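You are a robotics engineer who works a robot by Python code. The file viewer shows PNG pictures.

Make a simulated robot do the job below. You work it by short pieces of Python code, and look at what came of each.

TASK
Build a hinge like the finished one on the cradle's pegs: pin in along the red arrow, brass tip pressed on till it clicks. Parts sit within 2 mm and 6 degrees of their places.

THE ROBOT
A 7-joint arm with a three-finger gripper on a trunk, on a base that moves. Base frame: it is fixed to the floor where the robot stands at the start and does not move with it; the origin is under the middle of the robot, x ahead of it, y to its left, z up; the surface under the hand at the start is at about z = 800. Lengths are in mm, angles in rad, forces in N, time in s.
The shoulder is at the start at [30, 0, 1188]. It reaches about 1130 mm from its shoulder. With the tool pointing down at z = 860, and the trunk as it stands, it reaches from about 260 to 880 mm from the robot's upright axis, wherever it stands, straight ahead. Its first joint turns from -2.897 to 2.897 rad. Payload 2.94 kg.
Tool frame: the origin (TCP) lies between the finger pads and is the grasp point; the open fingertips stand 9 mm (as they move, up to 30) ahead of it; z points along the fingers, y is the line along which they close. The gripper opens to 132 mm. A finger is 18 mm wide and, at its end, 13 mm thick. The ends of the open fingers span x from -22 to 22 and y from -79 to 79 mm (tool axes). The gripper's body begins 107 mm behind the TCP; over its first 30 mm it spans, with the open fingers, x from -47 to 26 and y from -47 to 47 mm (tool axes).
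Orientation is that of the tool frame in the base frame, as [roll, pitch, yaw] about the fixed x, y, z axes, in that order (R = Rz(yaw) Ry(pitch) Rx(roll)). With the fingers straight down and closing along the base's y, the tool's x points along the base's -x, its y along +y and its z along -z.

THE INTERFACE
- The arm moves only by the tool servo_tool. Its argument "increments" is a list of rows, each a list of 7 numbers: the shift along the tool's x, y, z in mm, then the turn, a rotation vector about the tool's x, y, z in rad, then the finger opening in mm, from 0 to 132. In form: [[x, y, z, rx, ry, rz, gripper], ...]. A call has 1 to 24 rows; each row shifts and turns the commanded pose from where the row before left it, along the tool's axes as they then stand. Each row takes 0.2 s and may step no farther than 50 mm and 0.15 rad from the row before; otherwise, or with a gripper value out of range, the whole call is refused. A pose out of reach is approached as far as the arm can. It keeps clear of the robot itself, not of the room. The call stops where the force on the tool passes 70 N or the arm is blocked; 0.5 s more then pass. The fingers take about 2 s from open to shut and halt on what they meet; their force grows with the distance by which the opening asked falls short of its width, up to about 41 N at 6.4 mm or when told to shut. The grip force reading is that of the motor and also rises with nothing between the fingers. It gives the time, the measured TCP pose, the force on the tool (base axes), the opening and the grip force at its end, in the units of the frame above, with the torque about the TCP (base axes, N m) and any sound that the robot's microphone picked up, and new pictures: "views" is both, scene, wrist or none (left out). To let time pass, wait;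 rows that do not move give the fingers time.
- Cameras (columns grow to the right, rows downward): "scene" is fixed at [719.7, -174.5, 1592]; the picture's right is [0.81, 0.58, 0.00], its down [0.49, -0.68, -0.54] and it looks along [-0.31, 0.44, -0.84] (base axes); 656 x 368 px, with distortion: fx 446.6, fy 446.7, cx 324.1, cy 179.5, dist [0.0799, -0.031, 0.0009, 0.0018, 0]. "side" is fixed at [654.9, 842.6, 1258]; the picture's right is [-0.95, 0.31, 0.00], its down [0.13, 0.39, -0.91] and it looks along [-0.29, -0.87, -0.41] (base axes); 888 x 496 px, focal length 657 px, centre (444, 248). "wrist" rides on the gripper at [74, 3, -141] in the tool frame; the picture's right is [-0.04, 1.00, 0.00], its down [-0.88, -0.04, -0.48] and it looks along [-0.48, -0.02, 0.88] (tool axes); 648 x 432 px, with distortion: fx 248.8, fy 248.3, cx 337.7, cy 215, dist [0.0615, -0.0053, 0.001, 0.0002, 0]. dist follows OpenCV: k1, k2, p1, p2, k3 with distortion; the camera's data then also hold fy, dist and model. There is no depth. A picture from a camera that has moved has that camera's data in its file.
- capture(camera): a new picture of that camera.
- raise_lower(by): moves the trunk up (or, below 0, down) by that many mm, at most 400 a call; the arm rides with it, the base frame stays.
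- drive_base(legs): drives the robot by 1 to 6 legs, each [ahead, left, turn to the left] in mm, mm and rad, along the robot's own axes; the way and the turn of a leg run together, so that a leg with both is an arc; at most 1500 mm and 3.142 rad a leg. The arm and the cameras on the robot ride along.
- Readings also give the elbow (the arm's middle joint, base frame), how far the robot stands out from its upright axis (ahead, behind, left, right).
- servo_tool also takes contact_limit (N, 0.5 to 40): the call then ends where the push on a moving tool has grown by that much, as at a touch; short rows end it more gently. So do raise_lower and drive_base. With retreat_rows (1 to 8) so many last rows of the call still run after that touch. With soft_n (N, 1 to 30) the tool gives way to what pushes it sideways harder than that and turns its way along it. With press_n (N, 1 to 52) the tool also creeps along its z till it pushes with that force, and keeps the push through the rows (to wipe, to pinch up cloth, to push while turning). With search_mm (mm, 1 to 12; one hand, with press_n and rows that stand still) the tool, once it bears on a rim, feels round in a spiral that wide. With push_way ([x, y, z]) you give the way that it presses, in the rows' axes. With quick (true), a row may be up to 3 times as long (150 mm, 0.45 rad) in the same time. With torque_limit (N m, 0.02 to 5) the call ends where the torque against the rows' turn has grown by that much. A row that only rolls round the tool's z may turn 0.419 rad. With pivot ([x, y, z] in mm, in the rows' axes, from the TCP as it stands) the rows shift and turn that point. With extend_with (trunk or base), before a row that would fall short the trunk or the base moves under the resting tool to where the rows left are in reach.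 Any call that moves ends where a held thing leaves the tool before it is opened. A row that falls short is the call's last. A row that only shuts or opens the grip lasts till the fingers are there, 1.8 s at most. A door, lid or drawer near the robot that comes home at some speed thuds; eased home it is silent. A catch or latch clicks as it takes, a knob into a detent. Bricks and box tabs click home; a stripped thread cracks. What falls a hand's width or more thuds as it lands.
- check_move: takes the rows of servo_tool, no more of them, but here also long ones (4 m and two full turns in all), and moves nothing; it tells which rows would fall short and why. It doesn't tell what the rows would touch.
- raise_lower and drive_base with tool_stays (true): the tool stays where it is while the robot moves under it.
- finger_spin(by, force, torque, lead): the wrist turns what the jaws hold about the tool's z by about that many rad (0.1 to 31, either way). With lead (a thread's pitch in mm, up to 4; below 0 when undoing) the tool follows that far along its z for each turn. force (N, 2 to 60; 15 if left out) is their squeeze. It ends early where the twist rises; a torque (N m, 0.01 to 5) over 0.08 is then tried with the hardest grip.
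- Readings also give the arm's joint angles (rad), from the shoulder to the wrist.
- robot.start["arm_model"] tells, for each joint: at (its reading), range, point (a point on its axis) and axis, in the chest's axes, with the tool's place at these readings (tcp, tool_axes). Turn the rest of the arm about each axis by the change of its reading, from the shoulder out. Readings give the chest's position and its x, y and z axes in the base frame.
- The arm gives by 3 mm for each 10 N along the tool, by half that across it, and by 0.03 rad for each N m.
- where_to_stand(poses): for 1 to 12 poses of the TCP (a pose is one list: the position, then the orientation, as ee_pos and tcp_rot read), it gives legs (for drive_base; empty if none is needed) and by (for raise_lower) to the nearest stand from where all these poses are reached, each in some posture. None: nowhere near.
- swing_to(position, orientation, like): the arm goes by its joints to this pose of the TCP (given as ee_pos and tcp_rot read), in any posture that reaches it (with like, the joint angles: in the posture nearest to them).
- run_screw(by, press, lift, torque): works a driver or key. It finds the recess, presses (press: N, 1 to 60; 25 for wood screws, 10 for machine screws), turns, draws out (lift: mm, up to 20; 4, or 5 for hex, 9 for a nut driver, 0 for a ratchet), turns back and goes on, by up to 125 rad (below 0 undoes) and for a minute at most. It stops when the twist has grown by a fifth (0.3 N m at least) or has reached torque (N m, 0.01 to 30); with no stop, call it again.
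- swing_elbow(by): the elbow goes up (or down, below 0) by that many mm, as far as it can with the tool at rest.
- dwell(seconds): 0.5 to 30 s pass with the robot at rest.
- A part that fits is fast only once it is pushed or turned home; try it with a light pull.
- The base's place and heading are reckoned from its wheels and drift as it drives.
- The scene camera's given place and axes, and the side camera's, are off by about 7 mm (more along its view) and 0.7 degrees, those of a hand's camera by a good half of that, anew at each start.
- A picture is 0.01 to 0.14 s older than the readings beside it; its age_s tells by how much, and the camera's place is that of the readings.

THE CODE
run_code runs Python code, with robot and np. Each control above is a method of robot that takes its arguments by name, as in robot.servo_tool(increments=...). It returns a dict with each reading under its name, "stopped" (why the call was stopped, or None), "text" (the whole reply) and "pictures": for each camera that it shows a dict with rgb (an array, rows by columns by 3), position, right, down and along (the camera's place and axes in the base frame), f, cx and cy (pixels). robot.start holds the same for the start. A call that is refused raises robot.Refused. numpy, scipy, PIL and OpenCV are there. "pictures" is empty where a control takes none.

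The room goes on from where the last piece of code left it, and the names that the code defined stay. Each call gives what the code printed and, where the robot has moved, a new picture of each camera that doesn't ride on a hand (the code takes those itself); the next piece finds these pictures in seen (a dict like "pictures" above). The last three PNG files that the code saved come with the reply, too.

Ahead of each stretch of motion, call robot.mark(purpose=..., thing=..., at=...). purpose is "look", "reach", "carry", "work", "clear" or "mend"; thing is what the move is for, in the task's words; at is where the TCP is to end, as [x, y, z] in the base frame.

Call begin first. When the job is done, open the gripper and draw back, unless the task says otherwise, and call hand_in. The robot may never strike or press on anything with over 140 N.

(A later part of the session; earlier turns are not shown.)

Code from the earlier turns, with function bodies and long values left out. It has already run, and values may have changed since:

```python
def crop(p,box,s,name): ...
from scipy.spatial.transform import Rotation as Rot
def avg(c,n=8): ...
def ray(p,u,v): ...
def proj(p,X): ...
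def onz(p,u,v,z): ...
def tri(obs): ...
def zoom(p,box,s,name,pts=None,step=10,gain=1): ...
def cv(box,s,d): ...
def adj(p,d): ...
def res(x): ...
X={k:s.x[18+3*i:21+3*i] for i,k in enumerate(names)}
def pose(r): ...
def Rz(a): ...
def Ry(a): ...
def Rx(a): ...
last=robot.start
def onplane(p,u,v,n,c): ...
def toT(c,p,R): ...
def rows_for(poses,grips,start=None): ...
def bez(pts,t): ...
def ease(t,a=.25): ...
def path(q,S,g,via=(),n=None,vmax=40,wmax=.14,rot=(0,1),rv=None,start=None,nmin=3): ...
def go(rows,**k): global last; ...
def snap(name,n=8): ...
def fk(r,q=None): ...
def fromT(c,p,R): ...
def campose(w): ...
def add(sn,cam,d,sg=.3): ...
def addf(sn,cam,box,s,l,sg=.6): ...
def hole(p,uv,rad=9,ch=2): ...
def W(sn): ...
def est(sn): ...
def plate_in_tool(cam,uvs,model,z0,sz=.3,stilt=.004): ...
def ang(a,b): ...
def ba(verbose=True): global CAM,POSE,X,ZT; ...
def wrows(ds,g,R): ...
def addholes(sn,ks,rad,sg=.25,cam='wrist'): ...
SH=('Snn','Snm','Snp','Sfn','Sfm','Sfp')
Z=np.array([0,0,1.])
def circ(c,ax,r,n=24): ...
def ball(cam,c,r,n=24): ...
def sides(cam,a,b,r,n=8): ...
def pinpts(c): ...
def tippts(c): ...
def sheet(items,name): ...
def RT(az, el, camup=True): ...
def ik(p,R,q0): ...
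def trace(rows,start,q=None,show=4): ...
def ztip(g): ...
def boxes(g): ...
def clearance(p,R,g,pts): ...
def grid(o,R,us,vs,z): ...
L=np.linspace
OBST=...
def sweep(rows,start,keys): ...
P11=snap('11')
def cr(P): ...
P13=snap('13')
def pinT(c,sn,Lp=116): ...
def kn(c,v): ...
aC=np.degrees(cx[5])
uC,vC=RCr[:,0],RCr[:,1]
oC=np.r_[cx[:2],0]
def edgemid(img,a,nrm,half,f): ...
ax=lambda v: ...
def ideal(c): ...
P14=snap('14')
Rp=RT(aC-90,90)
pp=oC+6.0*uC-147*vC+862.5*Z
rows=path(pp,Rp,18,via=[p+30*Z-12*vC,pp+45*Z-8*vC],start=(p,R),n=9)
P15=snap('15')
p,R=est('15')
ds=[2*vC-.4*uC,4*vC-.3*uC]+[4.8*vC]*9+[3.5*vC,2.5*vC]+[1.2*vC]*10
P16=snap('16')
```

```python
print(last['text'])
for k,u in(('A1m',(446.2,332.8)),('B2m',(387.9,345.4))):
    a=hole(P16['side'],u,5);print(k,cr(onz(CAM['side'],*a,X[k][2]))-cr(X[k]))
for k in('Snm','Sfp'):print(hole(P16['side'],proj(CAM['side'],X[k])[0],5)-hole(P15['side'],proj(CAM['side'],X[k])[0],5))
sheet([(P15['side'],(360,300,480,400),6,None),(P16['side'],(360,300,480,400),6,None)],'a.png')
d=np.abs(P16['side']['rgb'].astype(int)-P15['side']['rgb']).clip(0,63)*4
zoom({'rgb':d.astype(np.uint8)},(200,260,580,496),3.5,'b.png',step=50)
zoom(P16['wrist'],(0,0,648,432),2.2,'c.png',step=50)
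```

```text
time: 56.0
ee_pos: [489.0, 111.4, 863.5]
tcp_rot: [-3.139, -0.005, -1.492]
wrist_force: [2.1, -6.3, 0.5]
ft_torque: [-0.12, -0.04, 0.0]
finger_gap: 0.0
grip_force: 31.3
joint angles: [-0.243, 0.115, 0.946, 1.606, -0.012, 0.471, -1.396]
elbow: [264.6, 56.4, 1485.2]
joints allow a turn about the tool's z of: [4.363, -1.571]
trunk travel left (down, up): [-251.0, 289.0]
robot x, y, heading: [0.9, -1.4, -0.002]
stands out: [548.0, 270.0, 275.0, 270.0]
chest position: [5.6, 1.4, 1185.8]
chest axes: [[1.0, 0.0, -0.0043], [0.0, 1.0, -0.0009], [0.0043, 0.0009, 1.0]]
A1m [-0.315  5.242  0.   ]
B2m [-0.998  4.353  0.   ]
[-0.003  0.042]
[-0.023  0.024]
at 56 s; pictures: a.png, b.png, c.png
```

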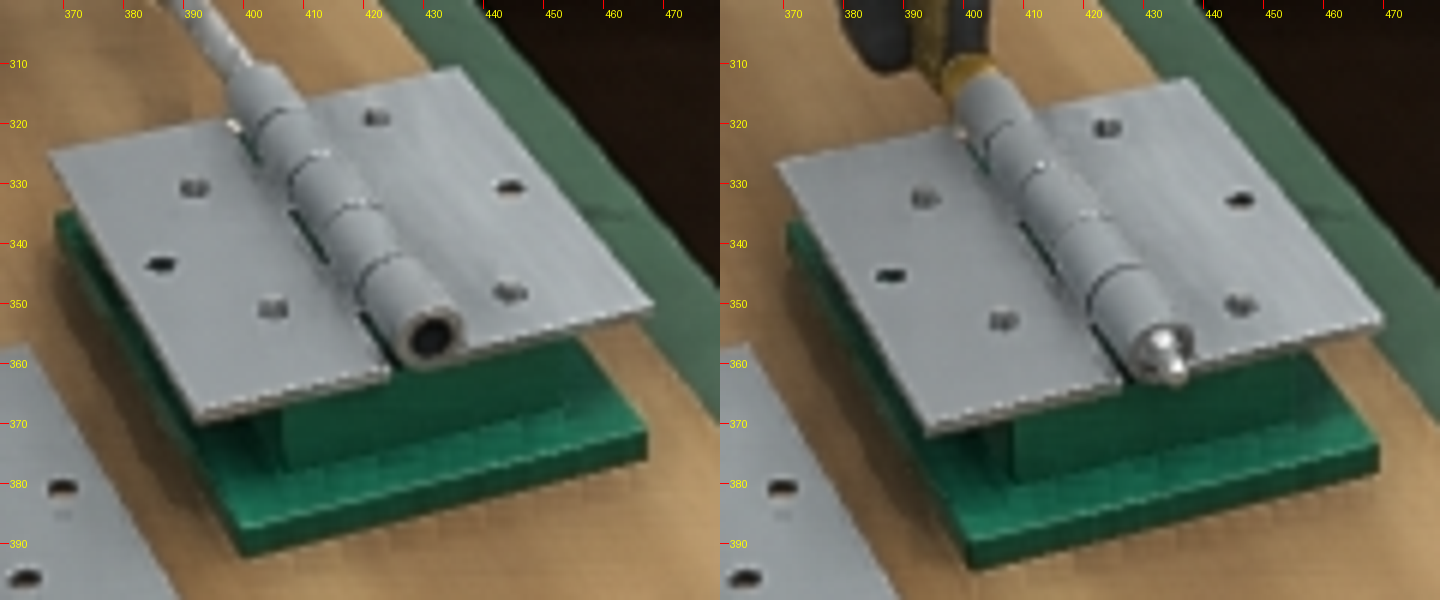

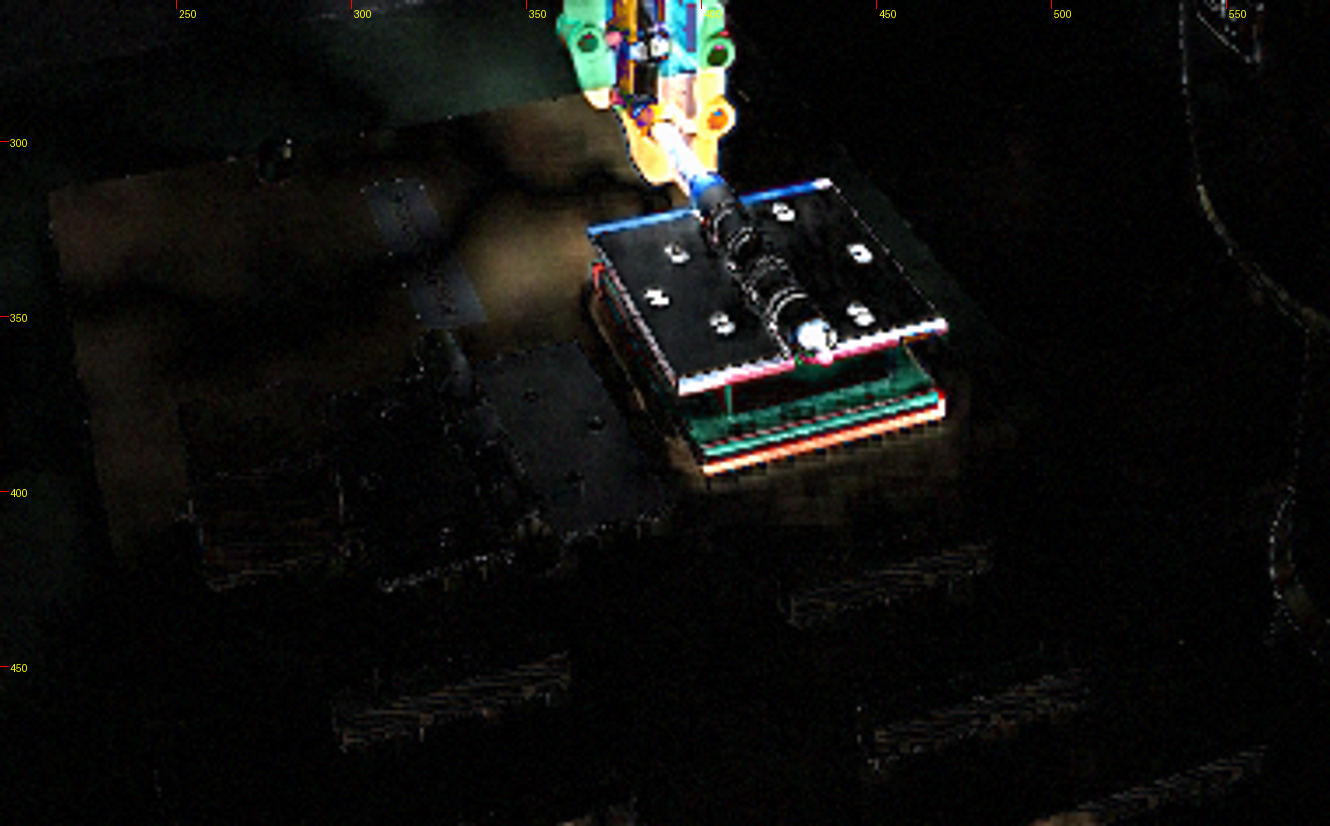

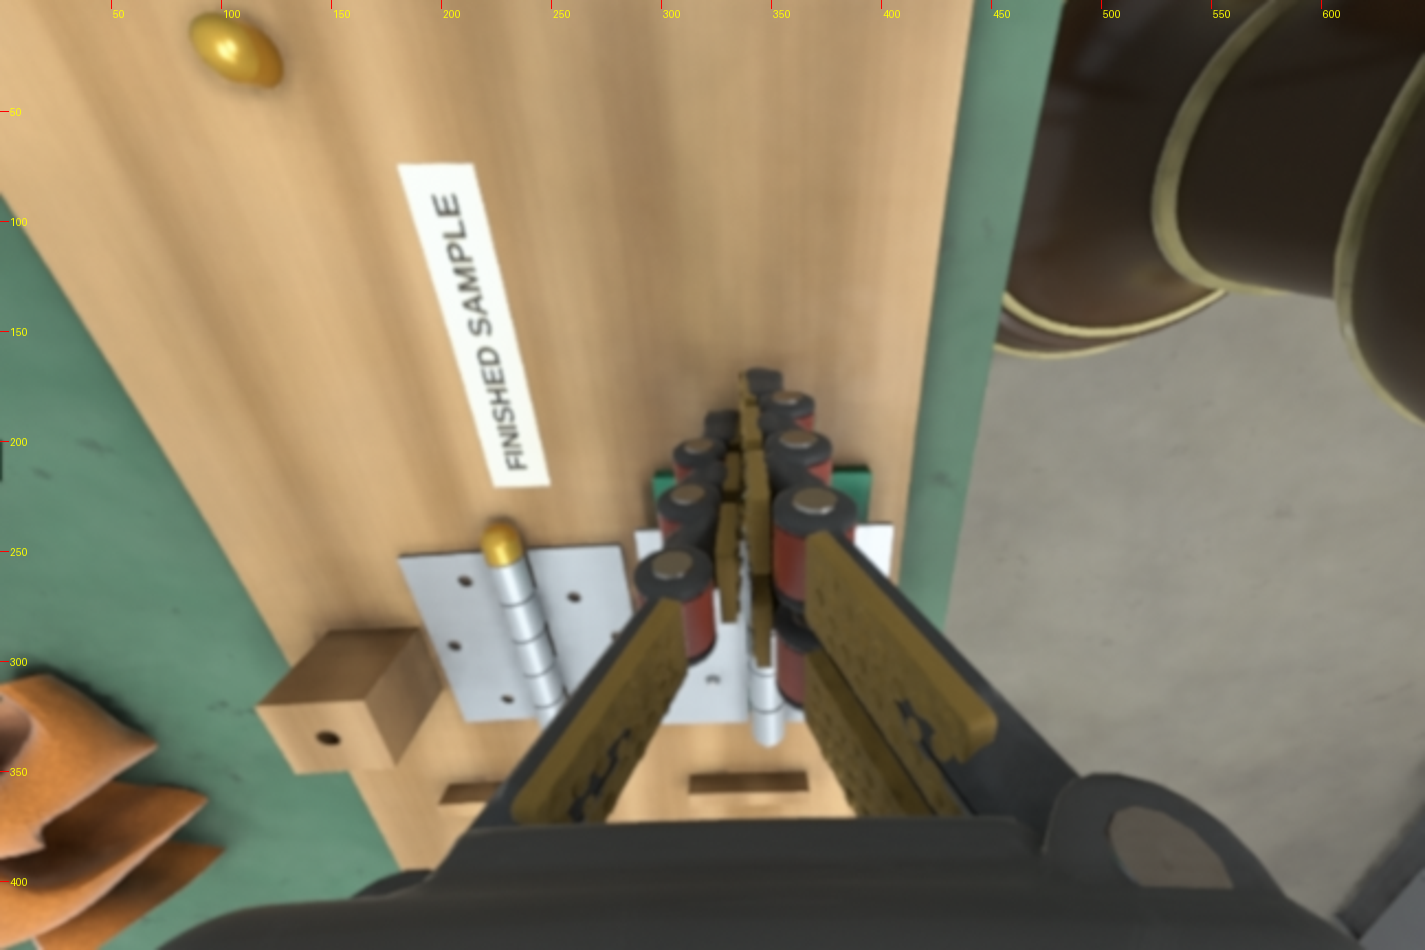

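```python
addholes('16',('Sfn','Sfm','Sfp','Snn'),6);addholes('16',['bh'],9)
ba(False)
tp=X['tip'].copy();zb=809.6;tb=np.r_[tp[:2],zb];print(tp)
sheet([(P16['wrist'],(78,0,136,48),8,tippts(W('16'))),(P13['wrist'],(100,110,150,154),8,tippts(W('13'))),(P11['wrist'],(478,160,508,190),11,tippts(W('11'))),(P16['side'],(266,293,290,317),14,tippts(CAM['side']))],'a.png')
print('edge',(onz(W('13'),100,94.5,zb)-tp)@vC)
TH=12
Rt=RT(aC-90,90+TH);bT=np.array([0,0,26.])
gT=tp-Rt@bT;print(gT)
p,R=POSE['16'];p=p+1.0*vC
hv=gT+6*Z
rowsT=path(hv,Rt,25,via=[p-28*vC+12*Z,hv+55*Z-20*uC,hv+35*Z],start=(p,R),vmax=26)
OBST['pin']=np.r_[circ(ax(-52.5),vC,7),circ(ax(-46),vC,7),circ(ax(-56.5),vC,5.5),[ax(-59.4)]]
OBST['tip']=np.r_[circ(tp,Z,7),circ(tp+5*Z,Z,5),[tp+7*Z]]
for r in rowsT[:2]:r[6]=0
sweep(rowsT,(p,R),['pin','tip','base']);e,q=trace(rowsT,(p,R))
Rn=RT(aC-90,TH);pn=ax(80)-Rn@bT
r2=path(pn,Rn,0,via=[gT+110*Z,pn+110*Z+30*vC,pn+25*vC],start=(gT,Rt),rot=(.05,.92));trace(r2,(gT,Rt),q)
sweep(r2,(gT,Rt),['hinge','rails','block','base','board'])
print(robot.check_move(increments=rows_for([(gT,Rt),(gT+80*Z,Rt),(pn+60*Z,Rn),(pn,Rn),(pn-25*vC,Rn)],[0]*5))['text'])
```

```text
Sfn [-0.685 -0.003] Sfm [-0.763 -0.053] Sfp [-0.67  -0.058] Snn [-0.723 -0.118] 
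bh [-0.581 -0.173] 
[625.584  18.406 816.636]
edge -19.609008669485014
[626.01   13.017 842.068]
0 [489.1 111.5 863. ] 0 {'pin': 0.3, 'tip': 128.6, 'base': 17.5}
1 [490.7 107.  864.9] 0 {'pin': 4.8, 'tip': 125.3, 'base': 19.5}
2 [496.5  98.4 868.3] 25.0 {'pin': 13.5, 'tip': 116.6, 'base': 21.0}
3 [509.4  85.  873.4] 25.0 {'pin': 27.3, 'tip': 101.9, 'base': 26.7}
4 [527.4  69.9 878.4] 25.0 {'pin': 46.2, 'tip': 84.7, 'base': 35.4}
5 [547.2  55.4 882.3] 25.0 {'pin': 68.5, 'tip': 64.1, 'base': 49.7}
6 [566.9  42.4 884.6] 25.0 {'pin': 89.8, 'tip': 46.4, 'base': 68.0}
7 [585.   31.5 884.7] 25.0 {'pin': 107.5, 'tip': 34.8, 'base': 85.4}
8 [600.2  23.3 882.4] 25.0 {'pin': 121.8, 'tip': 28.1, 'base': 99.6}
9 [612.   17.7 877.7] 25.0 {'pin': 131.9, 'tip': 23.6, 'base': 109.7}
10 [620.1  14.5 870.5] 25.0 {'pin': 138.0, 'tip': 18.2, 'base': 115.6}
11 [624.3  13.3 861.8] 25.0 {'pin': 140.4, 'tip': 12.0, 'base': 116.0}
12 [625.7  13.  854.5] 25.0 {'pin': 140.7, 'tip': 8.0, 'base': 114.6}
13 [626.   13.  849.7] 25.0 {'pin': 140.6, 'tip': 6.5, 'base': 113.4}
14 [626.   13.  848.1] 25.0 {'pin': 140.5, 'tip': 5.8, 'base': 113.0}
3 [509.  85. 873.] [-0.16  0.13  0.93  1.57  0.07  0.51 -1.55] 0.0 0.07
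7 [585.  32. 885.] [-0.01  0.27  0.86  1.39  0.18  0.64 -1.79] 0.0 0.05
11 [624.  13. 862.] [ 0.06  0.4   0.83  1.26  0.29  0.7  -1.93] 0.0 0.03
14 [626.  13. 848.] [ 0.07  0.43  0.83  1.23  0.32  0.7  -1.97] 0.0 0.0
3 [618.  28. 879.] [ 0.01  0.36  0.82  1.3   0.19  0.69 -1.81] 0.0 0.14
7 [559. 145. 921.] [-0.42  0.25  0.86  1.34 -0.41  0.84 -0.94] 0.0 0.2
11 [497. 264. 902.] [-0.79  0.55  0.79  1.12 -0.58  1.3  -0.52] 0.0 0.12
15 [470. 306. 860.] [-0.93  1.02  0.63  0.83 -0.69  1.75 -0.43] 0.0 0.11
19 [469. 298. 848.] [-0.93  1.13  0.59  0.77 -0.73  1.85 -0.42] 0.0 0.0
20 [469. 298. 848.] [-0.93  1.13  0.59  0.77 -0.74  1.85 -0.42] 0.0 0.0
0 [626.   13.1 844.7] 0.0 {'hinge': 125.3, 'rails': 300.9, 'block': 186.5, 'base': 112.8, 'board': 3.1}
1 [625.5  14.1 852.3] 0.0 {'hinge': 124.8, 'rails': 300.6, 'block': 184.5, 'base': 114.1, 'board': 10.4}
2 [623.4  18.2 864.2] 0.0 {'hinge': 122.0, 'rails': 297.6, 'block': 179.7, 'base': 114.7, 'board': 21.8}
3 [618.2  28.5 878.7] 0.0 {'hinge': 114.2, 'rails': 288.6, 'block': 171.5, 'base': 111.8, 'board': 37.7}
4 [608.3  47.9 894.2] 0.0 {'hinge': 100.0, 'rails': 271.0, 'block': 156.7, 'base': 105.6, 'board': 55.2}
5 [593.7  76.7 907.6] 0.0 {'hinge': 81.2, 'rails': 244.6, 'block': 136.8, 'base': 91.4, 'board': 67.3}
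6 [576.8 109.8 916.4] 0.0 {'hinge': 59.4, 'rails': 214.5, 'block': 118.2, 'base': 78.2, 'board': 74.1}
7 [558.9 144.7 920.7] 0.0 {'hinge': 49.0, 'rails': 183.4, 'block': 98.0, 'base': 73.4, 'board': 76.7}
8 [541.2 179.1 920.9] 0.0 {'hinge': 44.5, 'rails': 152.8, 'block': 87.3, 'base': 69.3, 'board': 75.7}
9 [524.5 211.3 917.5] 0.0 {'hinge': 40.3, 'rails': 123.9, 'block': 89.3, 'base': 64.8, 'board': 71.6}
10 [509.5 239.9 911. ] 0.0 {'hinge': 31.0, 'rails': 97.7, 'block': 94.9, 'base': 58.1, 'board': 65.0}
11 [496.6 264.  902.2] 0.0 {'hinge': 24.3, 'rails': 74.8, 'block': 101.3, 'base': 49.8, 'board': 56.3}
12 [486.2 282.7 891.8] 0.0 {'hinge': 29.1, 'rails': 55.3, 'block': 110.0, 'base': 45.2, 'board': 46.6}
13 [478.4 295.9 880.6] 0.0 {'hinge': 33.4, 'rails': 38.9, 'block': 117.7, 'base': 43.2, 'board': 36.4}
14 [473.1 303.6 869.5] 0.0 {'hinge': 35.8, 'rails': 25.5, 'block': 122.7, 'base': 41.0, 'board': 27.0}
15 [470.1 306.3 859.7] 0.0 {'hinge': 35.8, 'rails': 15.3, 'block': 125.1, 'base': 37.2, 'board': 19.1}
16 [469.  305.1 853. ] 0.0 {'hinge': 34.1, 'rails': 8.6, 'block': 125.4, 'base': 32.1, 'board': 14.4}
17 [468.8 302.5 849.4] 0.0 {'hinge': 31.1, 'rails': 5.3, 'block': 124.6, 'base': 28.1, 'board': 11.6}
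18 [468.9 299.9 847.9] 0.0 {'hinge': 28.3, 'rails': 4.5, 'block': 123.6, 'base': 25.3, 'board': 9.9}
19 [469.1 298.2 847.6] 0.0 {'hinge': 26.5, 'rails': 4.5, 'block': 123.0, 'base': 23.5, 'board': 9.8}
20 [469.1 297.6 847.6] 0.0 {'hinge': 26.0, 'rails': 4.6, 'block': 122.8, 'base': 22.9, 'board': 9.9}
every row is in reach
at 56 s; pictures: scene, side, a.png
```

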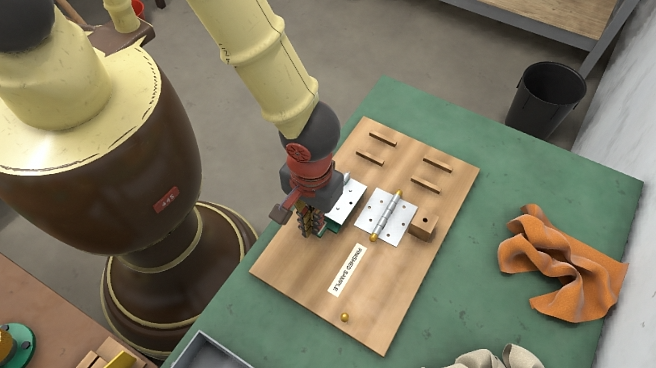

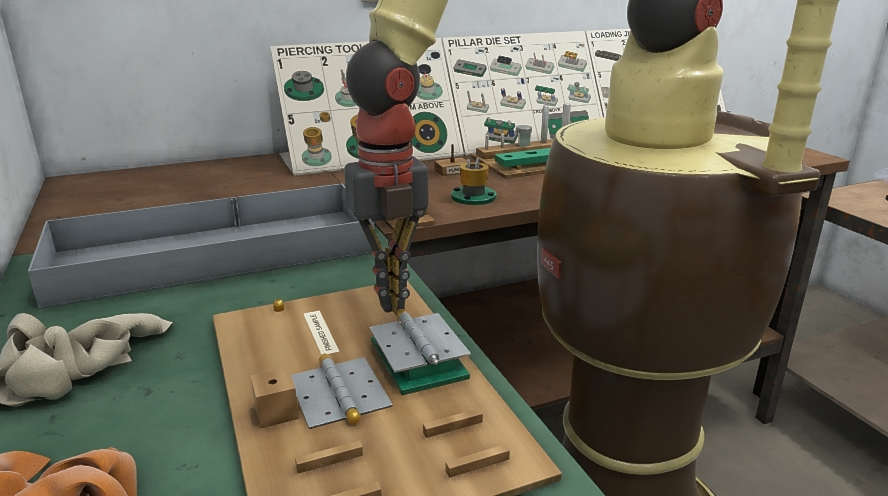

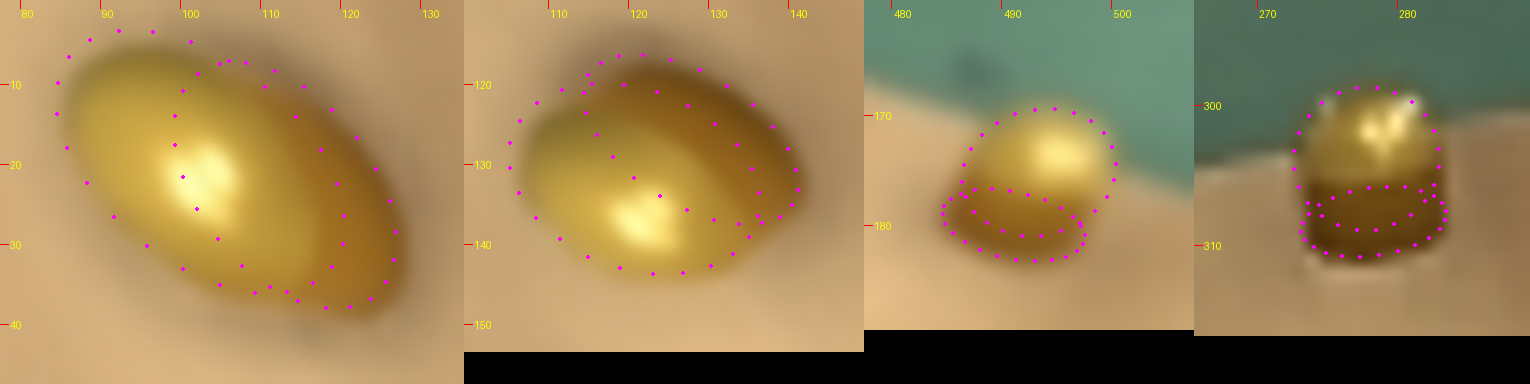

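```python
robot.mark(purpose='reach',thing='brass tip',at=[float(v) for v in gT])
go(rowsT)
P17=snap('17');print(est('17')[0],hv)
sheet([(P17['wrist'],(295,150,385,250),8,tippts(W('17'))),(P17['side'],(245,265,315,325),10,None)],'a.png')
zoom(P17['wrist'],(0,0,648,432),2.2,'b.png',step=50,pts=proj(W('17'),[X[k] for k in SH+('bh',)]))
sheet([(P17['side'],(360,295,475,400),7,None),(P17['scene'],(290,160,375,245),8,None)],'c.png')
```

```text
{'time': 59.3, 'ee_pos': [626.2, 14.0, 847.0], 'tcp_rot': [-3.141, 0.219, -1.492], 'wrist_force': [0.8, 0.3, -0.6], 'ft_torque': [-0.04, 0.01, 0.02], 'finger_gap': 24.7, 'grip_force': 0.1, 'stopped': None}
    ['joint angles: [0.077, 0.424, 0.833, 1.25, 0.342, 0.695, -1.997]', "joints allow a turn about the tool's z of: [5.061, -1.047]"]
[626.166  13.658 846.242] [626.01   13.017 848.068]
at 59 s; pictures: scene, side, a.png, b.png, c.png
```

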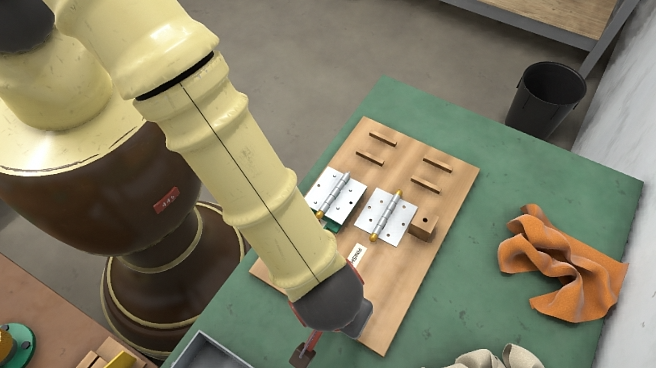

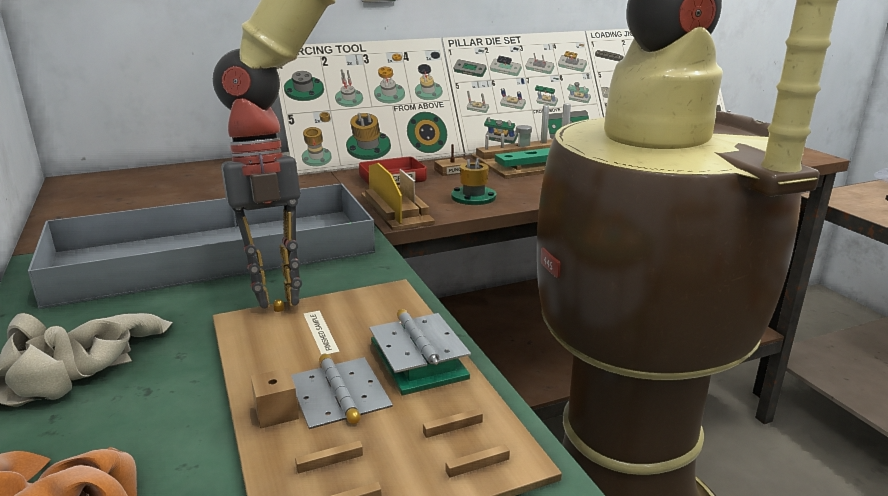

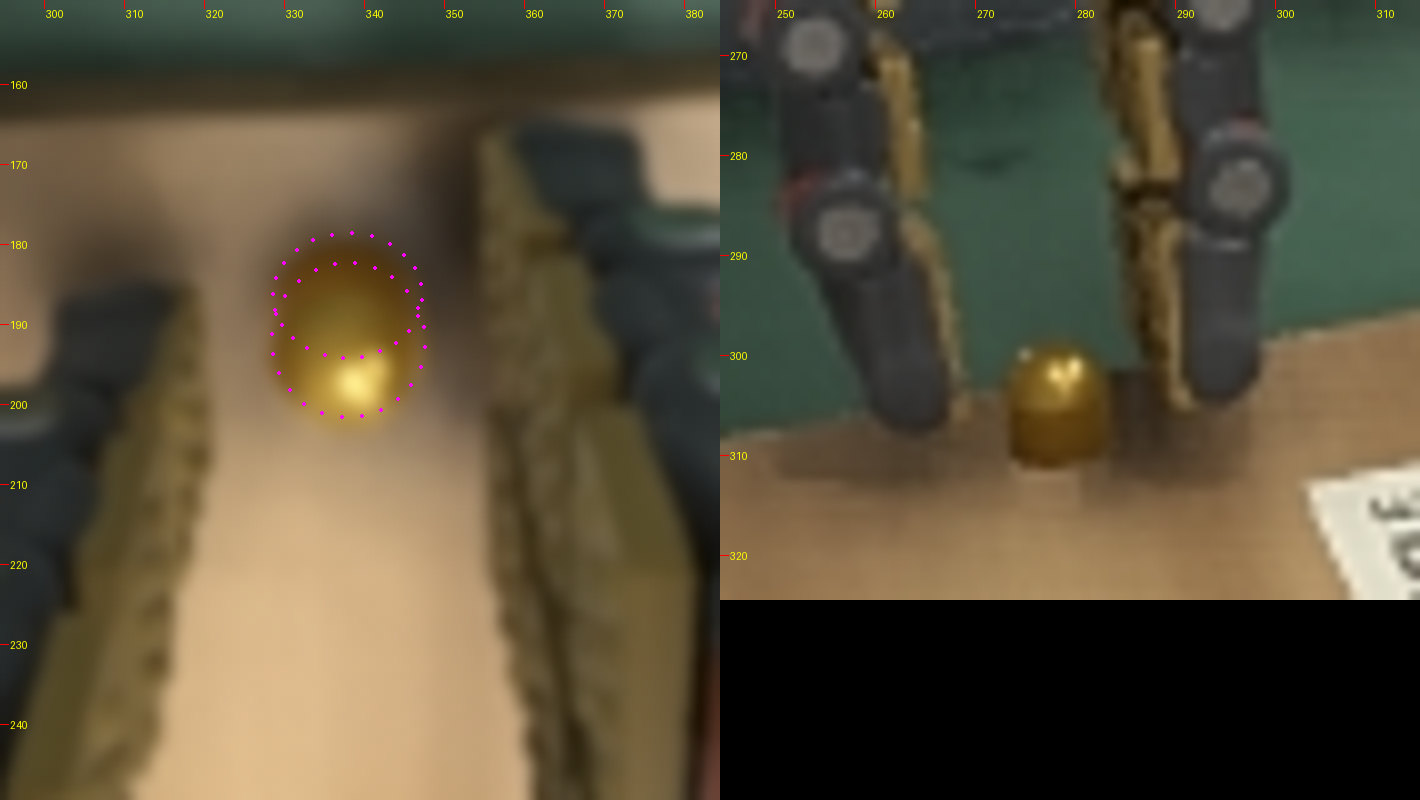

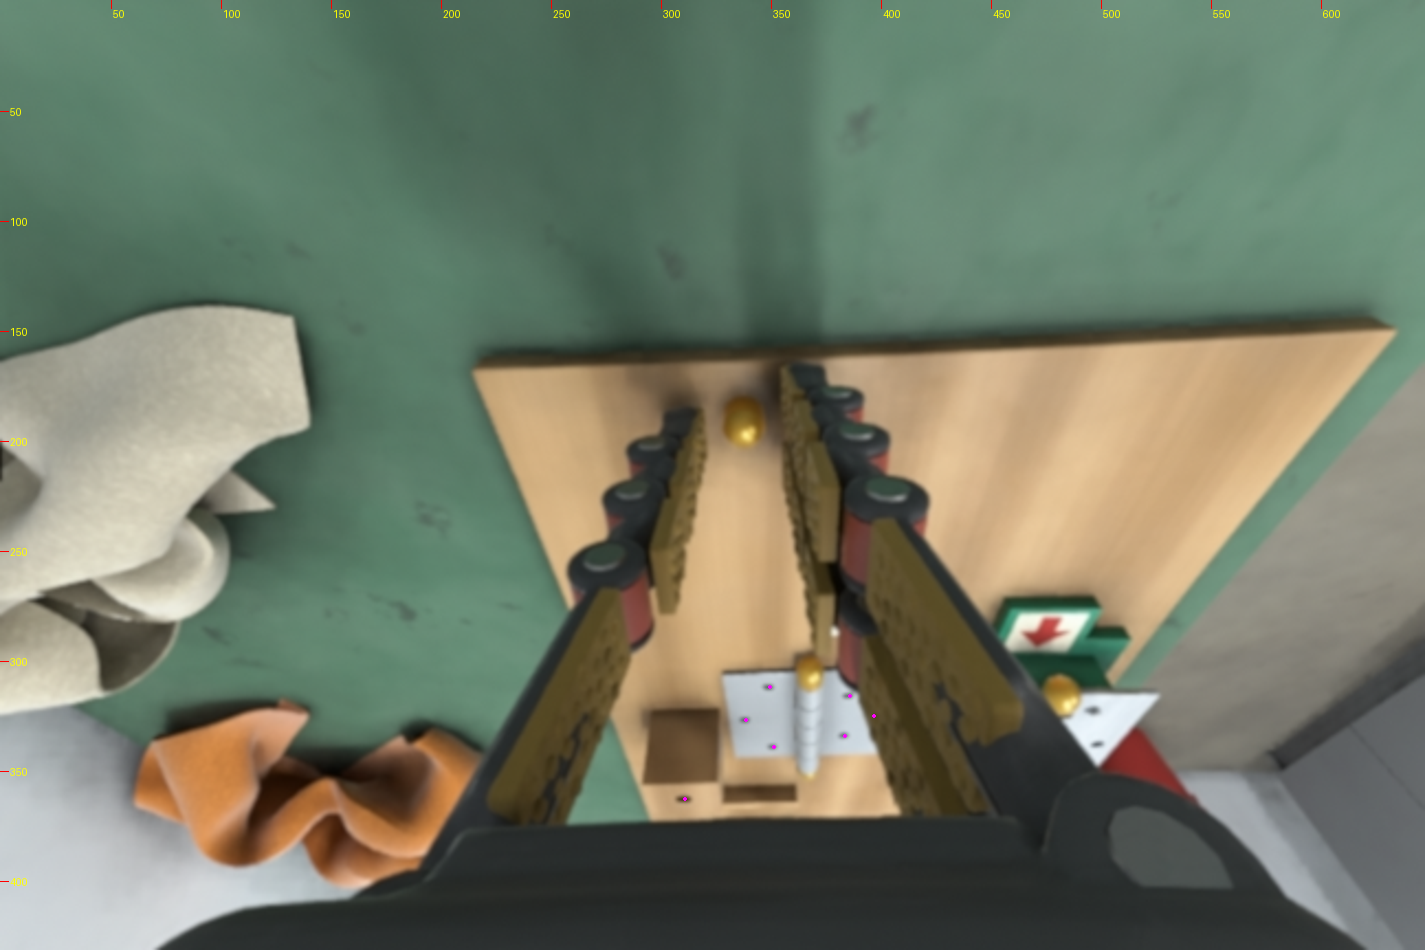

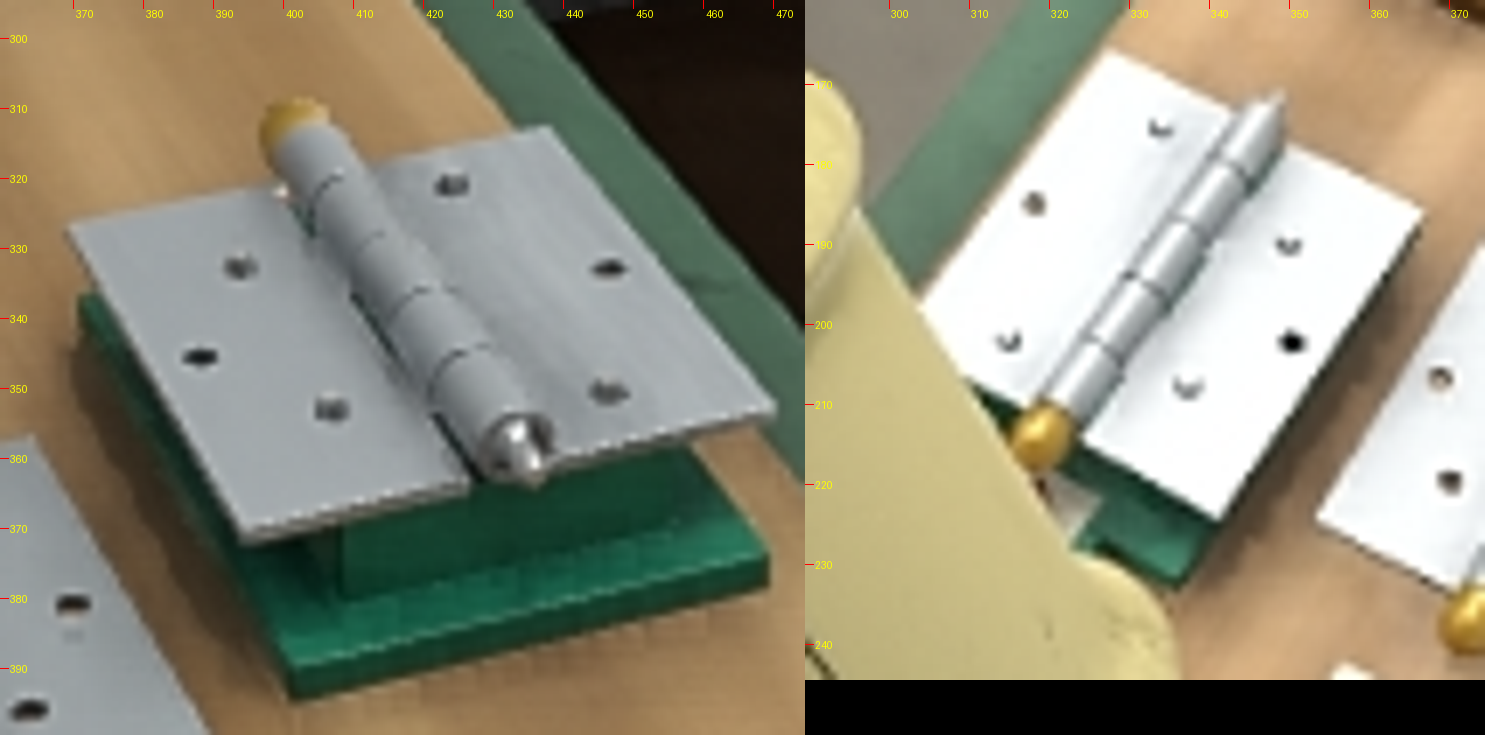

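```python
addholes('17',('Sfn','Sfm','Sfp','Snp'),4.5);addholes('17',['bh'],6)
add('17','wrist',{'tip':(338.1,193.2)},.3)
add('16','wrist',{'tip':(101.6,19.8)},.8)
addf('17','wrist',(295,150),8,[((21.7,1,0),(480,124)),((8.7,-1,0),(198,283)),((-8.7,-1,0),(214,458))])
ba(False)
p,R=POSE['17'];tp=X['tip'].copy();tb=np.r_[tp[:2],zb];print(tp,p,R.T@(tp-p),ZT['17'],X['Am'][2],np.degrees(np.arcsin(R[2,0])))
tgt=tp-R@bT;d=tgt-p;print(d)
assert np.abs(d[:2]).max()<2
dl=np.r_[d[:2],0]
go(wrows([dl*.5-Z,dl*.5-Z]+[-.7*Z]*6,25,R),contact_limit=2.5)
P18=snap('18');print(est('18')[0],tgt)
sheet([(P18['wrist'],(295,150,385,250),8,proj(CAM['wrist'],ball(CAM['wrist'],bT,7))),(P18['side'],(245,265,315,325),10,None)],'a.png')
```

```text
Sfn [-0.505  0.182] Sfm [-0.509  0.204] Sfp [-0.45   0.158] Snp [-0.578  0.078] 
bh [-0.426  0.16 ] 
[625.409  18.593 817.238] [625.958  13.429 846.083] [ 1.168  0.16  29.286] 27.88491290610993 812.1705764193656 -12.486157696288826
[-0.123 -0.441 -3.461]
{'time': 61.3, 'ee_pos': [625.9, 13.8, 842.7], 'tcp_rot': [-3.141, 0.219, -1.492], 'wrist_force': [0.3, 0.6, 1.9], 'ft_torque': [-0.02, 0.02, -0.03], 'finger_gap': 24.7, 'grip_force': 0.1, 'stopped': "stopped in row 8: the force on the tool changed by as much as was asked; the commanded pose now lies on the row's line, as far along as the tool got"}
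    ['joint angles: [0.077, 0.433, 0.834, 1.244, 0.344, 0.689, -1.998]', "joints allow a turn about the tool's z of: [5.061, -1.047]", "stopped in row 8: the force on the tool changed by as much as was asked; the commanded pose now lies on the row's line, as far along as the tool got"]
[626.487  13.044 842.512] [625.835  12.988 842.623]
at 61 s; pictures: scene, side, a.png
```

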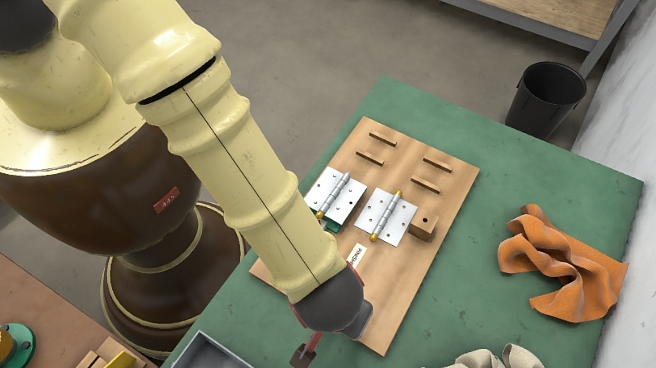

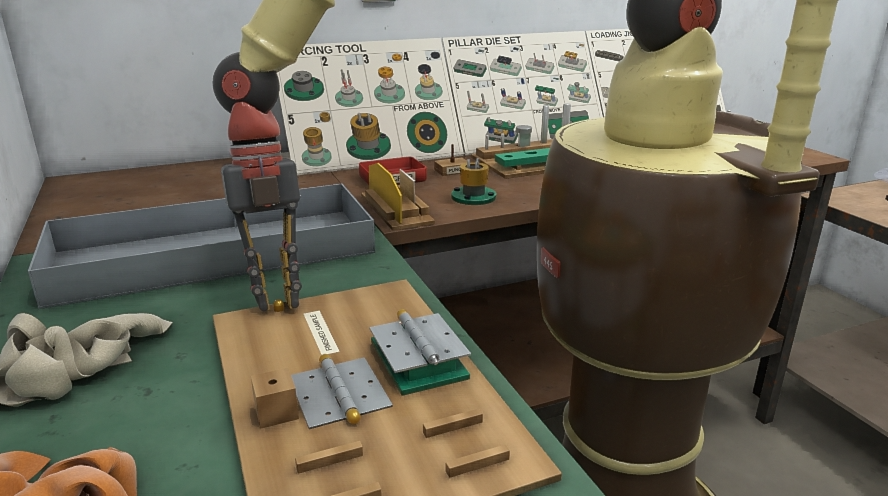

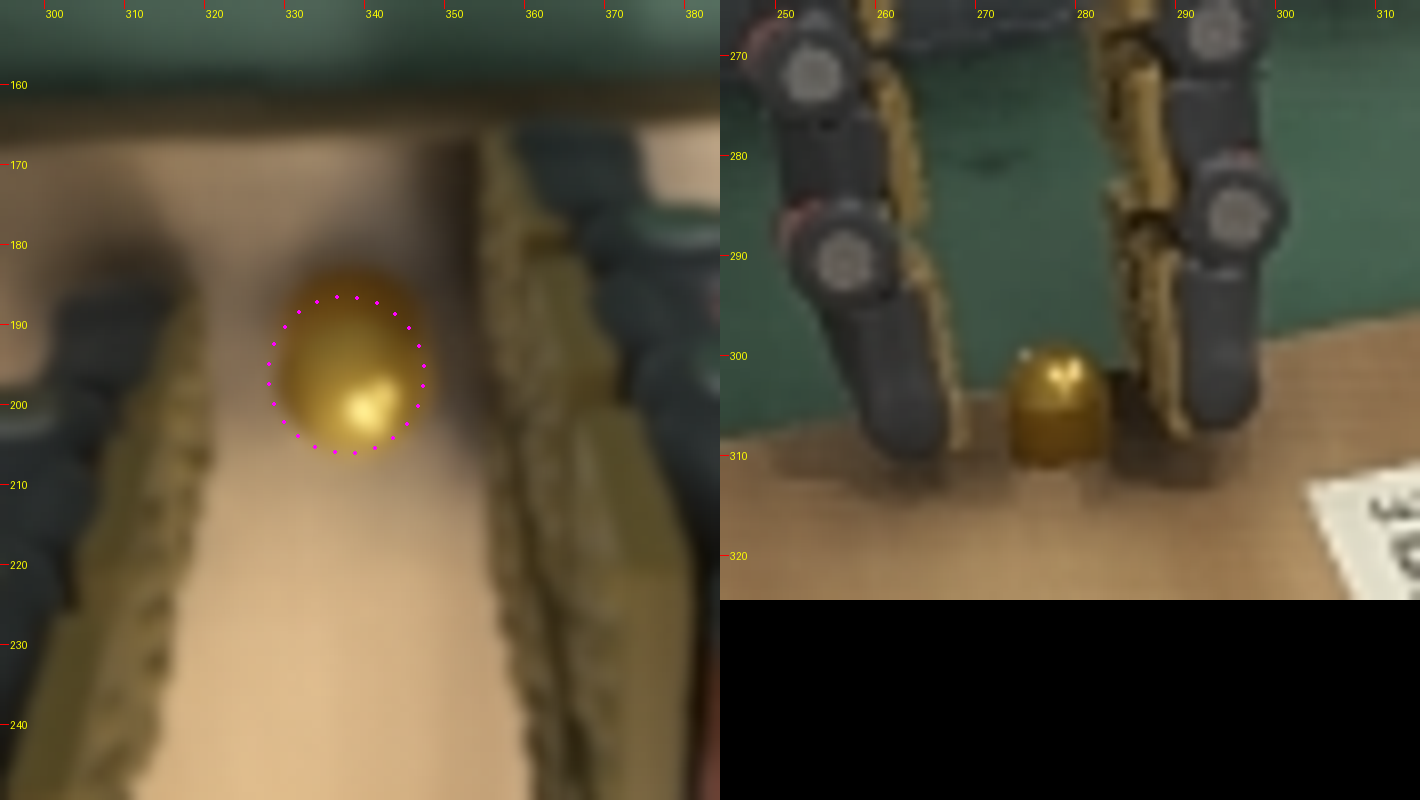

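```python
go([[0,0.15,0.1,0,0,0,20],[0,0.1,0.1,0,0,0,16],[0,0,0,0,0,0,0],[0,0,0,0,0,0,0]])
P19=snap('19');print(est('19')[0],tgt)
sheet([(P19['wrist'],(295,150,385,250),8,proj(CAM['wrist'],ball(CAM['wrist'],bT,7))),(P19['side'],(245,265,315,325),10,None)],'a.png')
```

```text
{'time': 62.9, 'ee_pos': [625.0, 12.6, 843.2], 'tcp_rot': [3.14, 0.218, -1.494], 'wrist_force': [-0.1, -0.1, -0.2], 'ft_torque': [-0.01, 0.02, -0.04], 'finger_gap': 12.0, 'grip_force': 40.8, 'stopped': None}
    ['mean force: [0.37, -0.03, 1.0]', 'joint angles: [0.075, 0.433, 0.834, 1.246, 0.34, 0.689, -1.995]', "joints allow a turn about the tool's z of: [5.061, -1.047]"]
[625.803  14.13  842.077] [625.835  12.988 842.623]
at 63 s; pictures: scene, side, a.png
```

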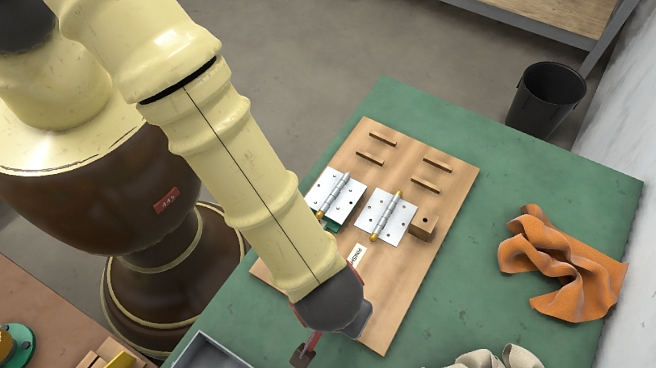

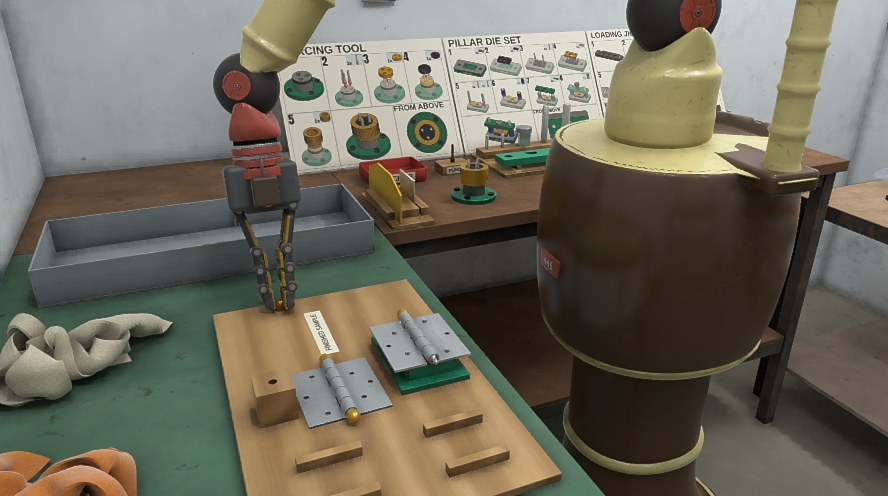

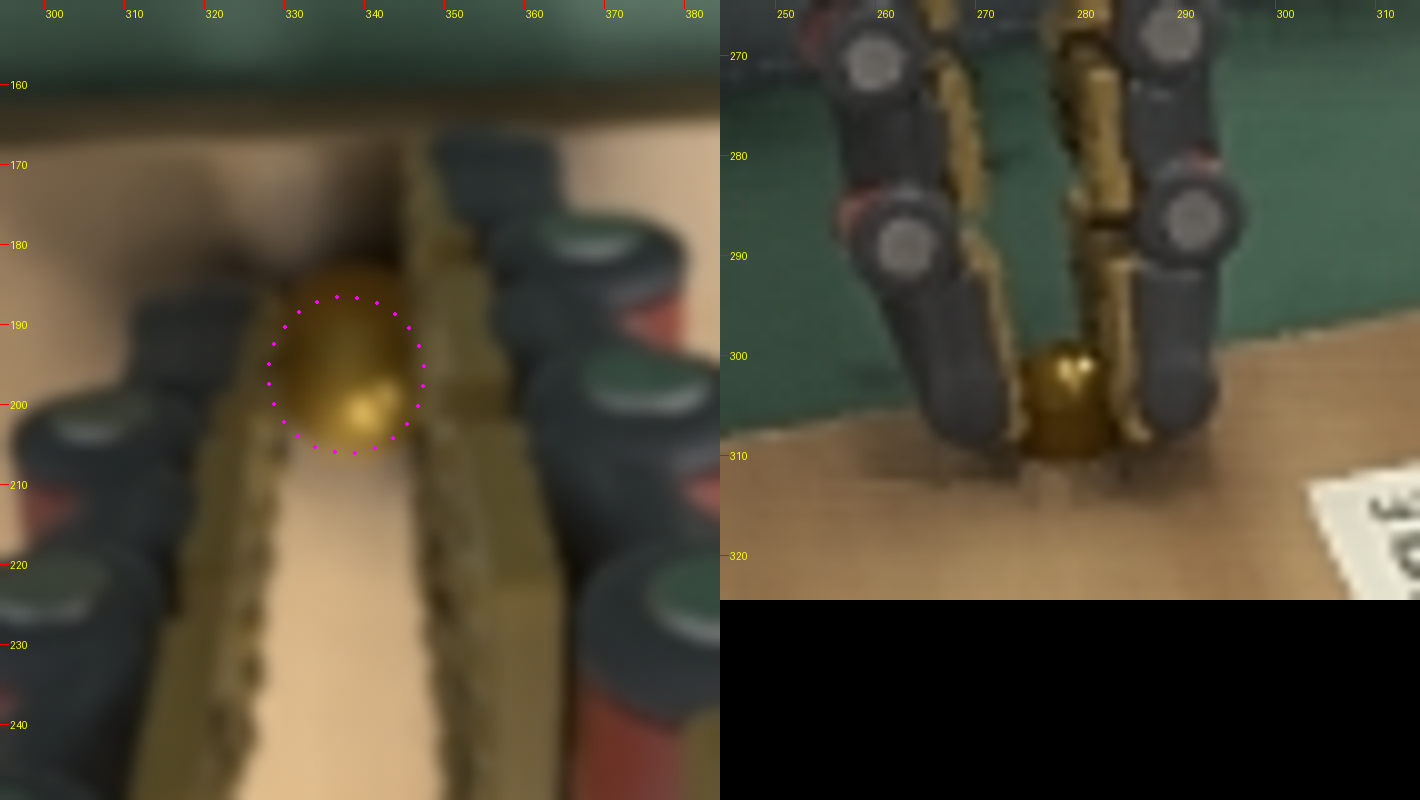

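```python
p,R=tgt+[0,0,-.3],POSE['17'][1]
bT=np.array([0,0.7,25.7]);TH=12.5
Rn=RT(aC-90,TH);pn=ax(81)-.4*uC+3*Z-Rn@bT
r2=path(pn,Rn,0,via=[p+110*Z,pn+105*Z+30*vC,pn+22*vC+3*Z],start=(p,R),rot=(.05,.95))
robot.mark(purpose='carry',thing='brass tip',at=[float(v) for v in pn])
print(len(r2));go(r2)
P20=snap('20');p,R=est('20');print(cr(p+R@bT),Rot.from_matrix(R@Rn.T).as_rotvec(degrees=True))
sheet([(P20['wrist'],(295,130,385,230),8,proj(CAM['wrist'],ball(CAM['wrist'],bT,7))),(P20['side'],(400,320,480,410),9,None)],'a.png')
zoom(P20['wrist'],(0,0,648,432),2.2,'b.png',step=50,pts=proj(W('20'),[X[k] for k in SH+('bh',)]))
zoom(P20['scene'],(300,110,410,230),9,'c.png')
```

```text
21
{'time': 67.4, 'ee_pos': [469.9, 299.8, 850.7], 'tcp_rot': [3.121, -1.353, -1.469], 'wrist_force': [0.4, -1.1, 0.0], 'ft_torque': [0.01, -0.01, -0.02], 'finger_gap': 12.0, 'grip_force': 41.6, 'stopped': None}
    ['joint angles: [-0.929, 1.1, 0.576, 0.841, -0.73, 1.822, -0.412]', "joints allow a turn about the tool's z of: [3.491, -2.618]"]
[  0.428  82.435 844.681] [-0.104  0.197  0.253]
at 67 s; pictures: scene, side, a.png, b.png, c.png
```

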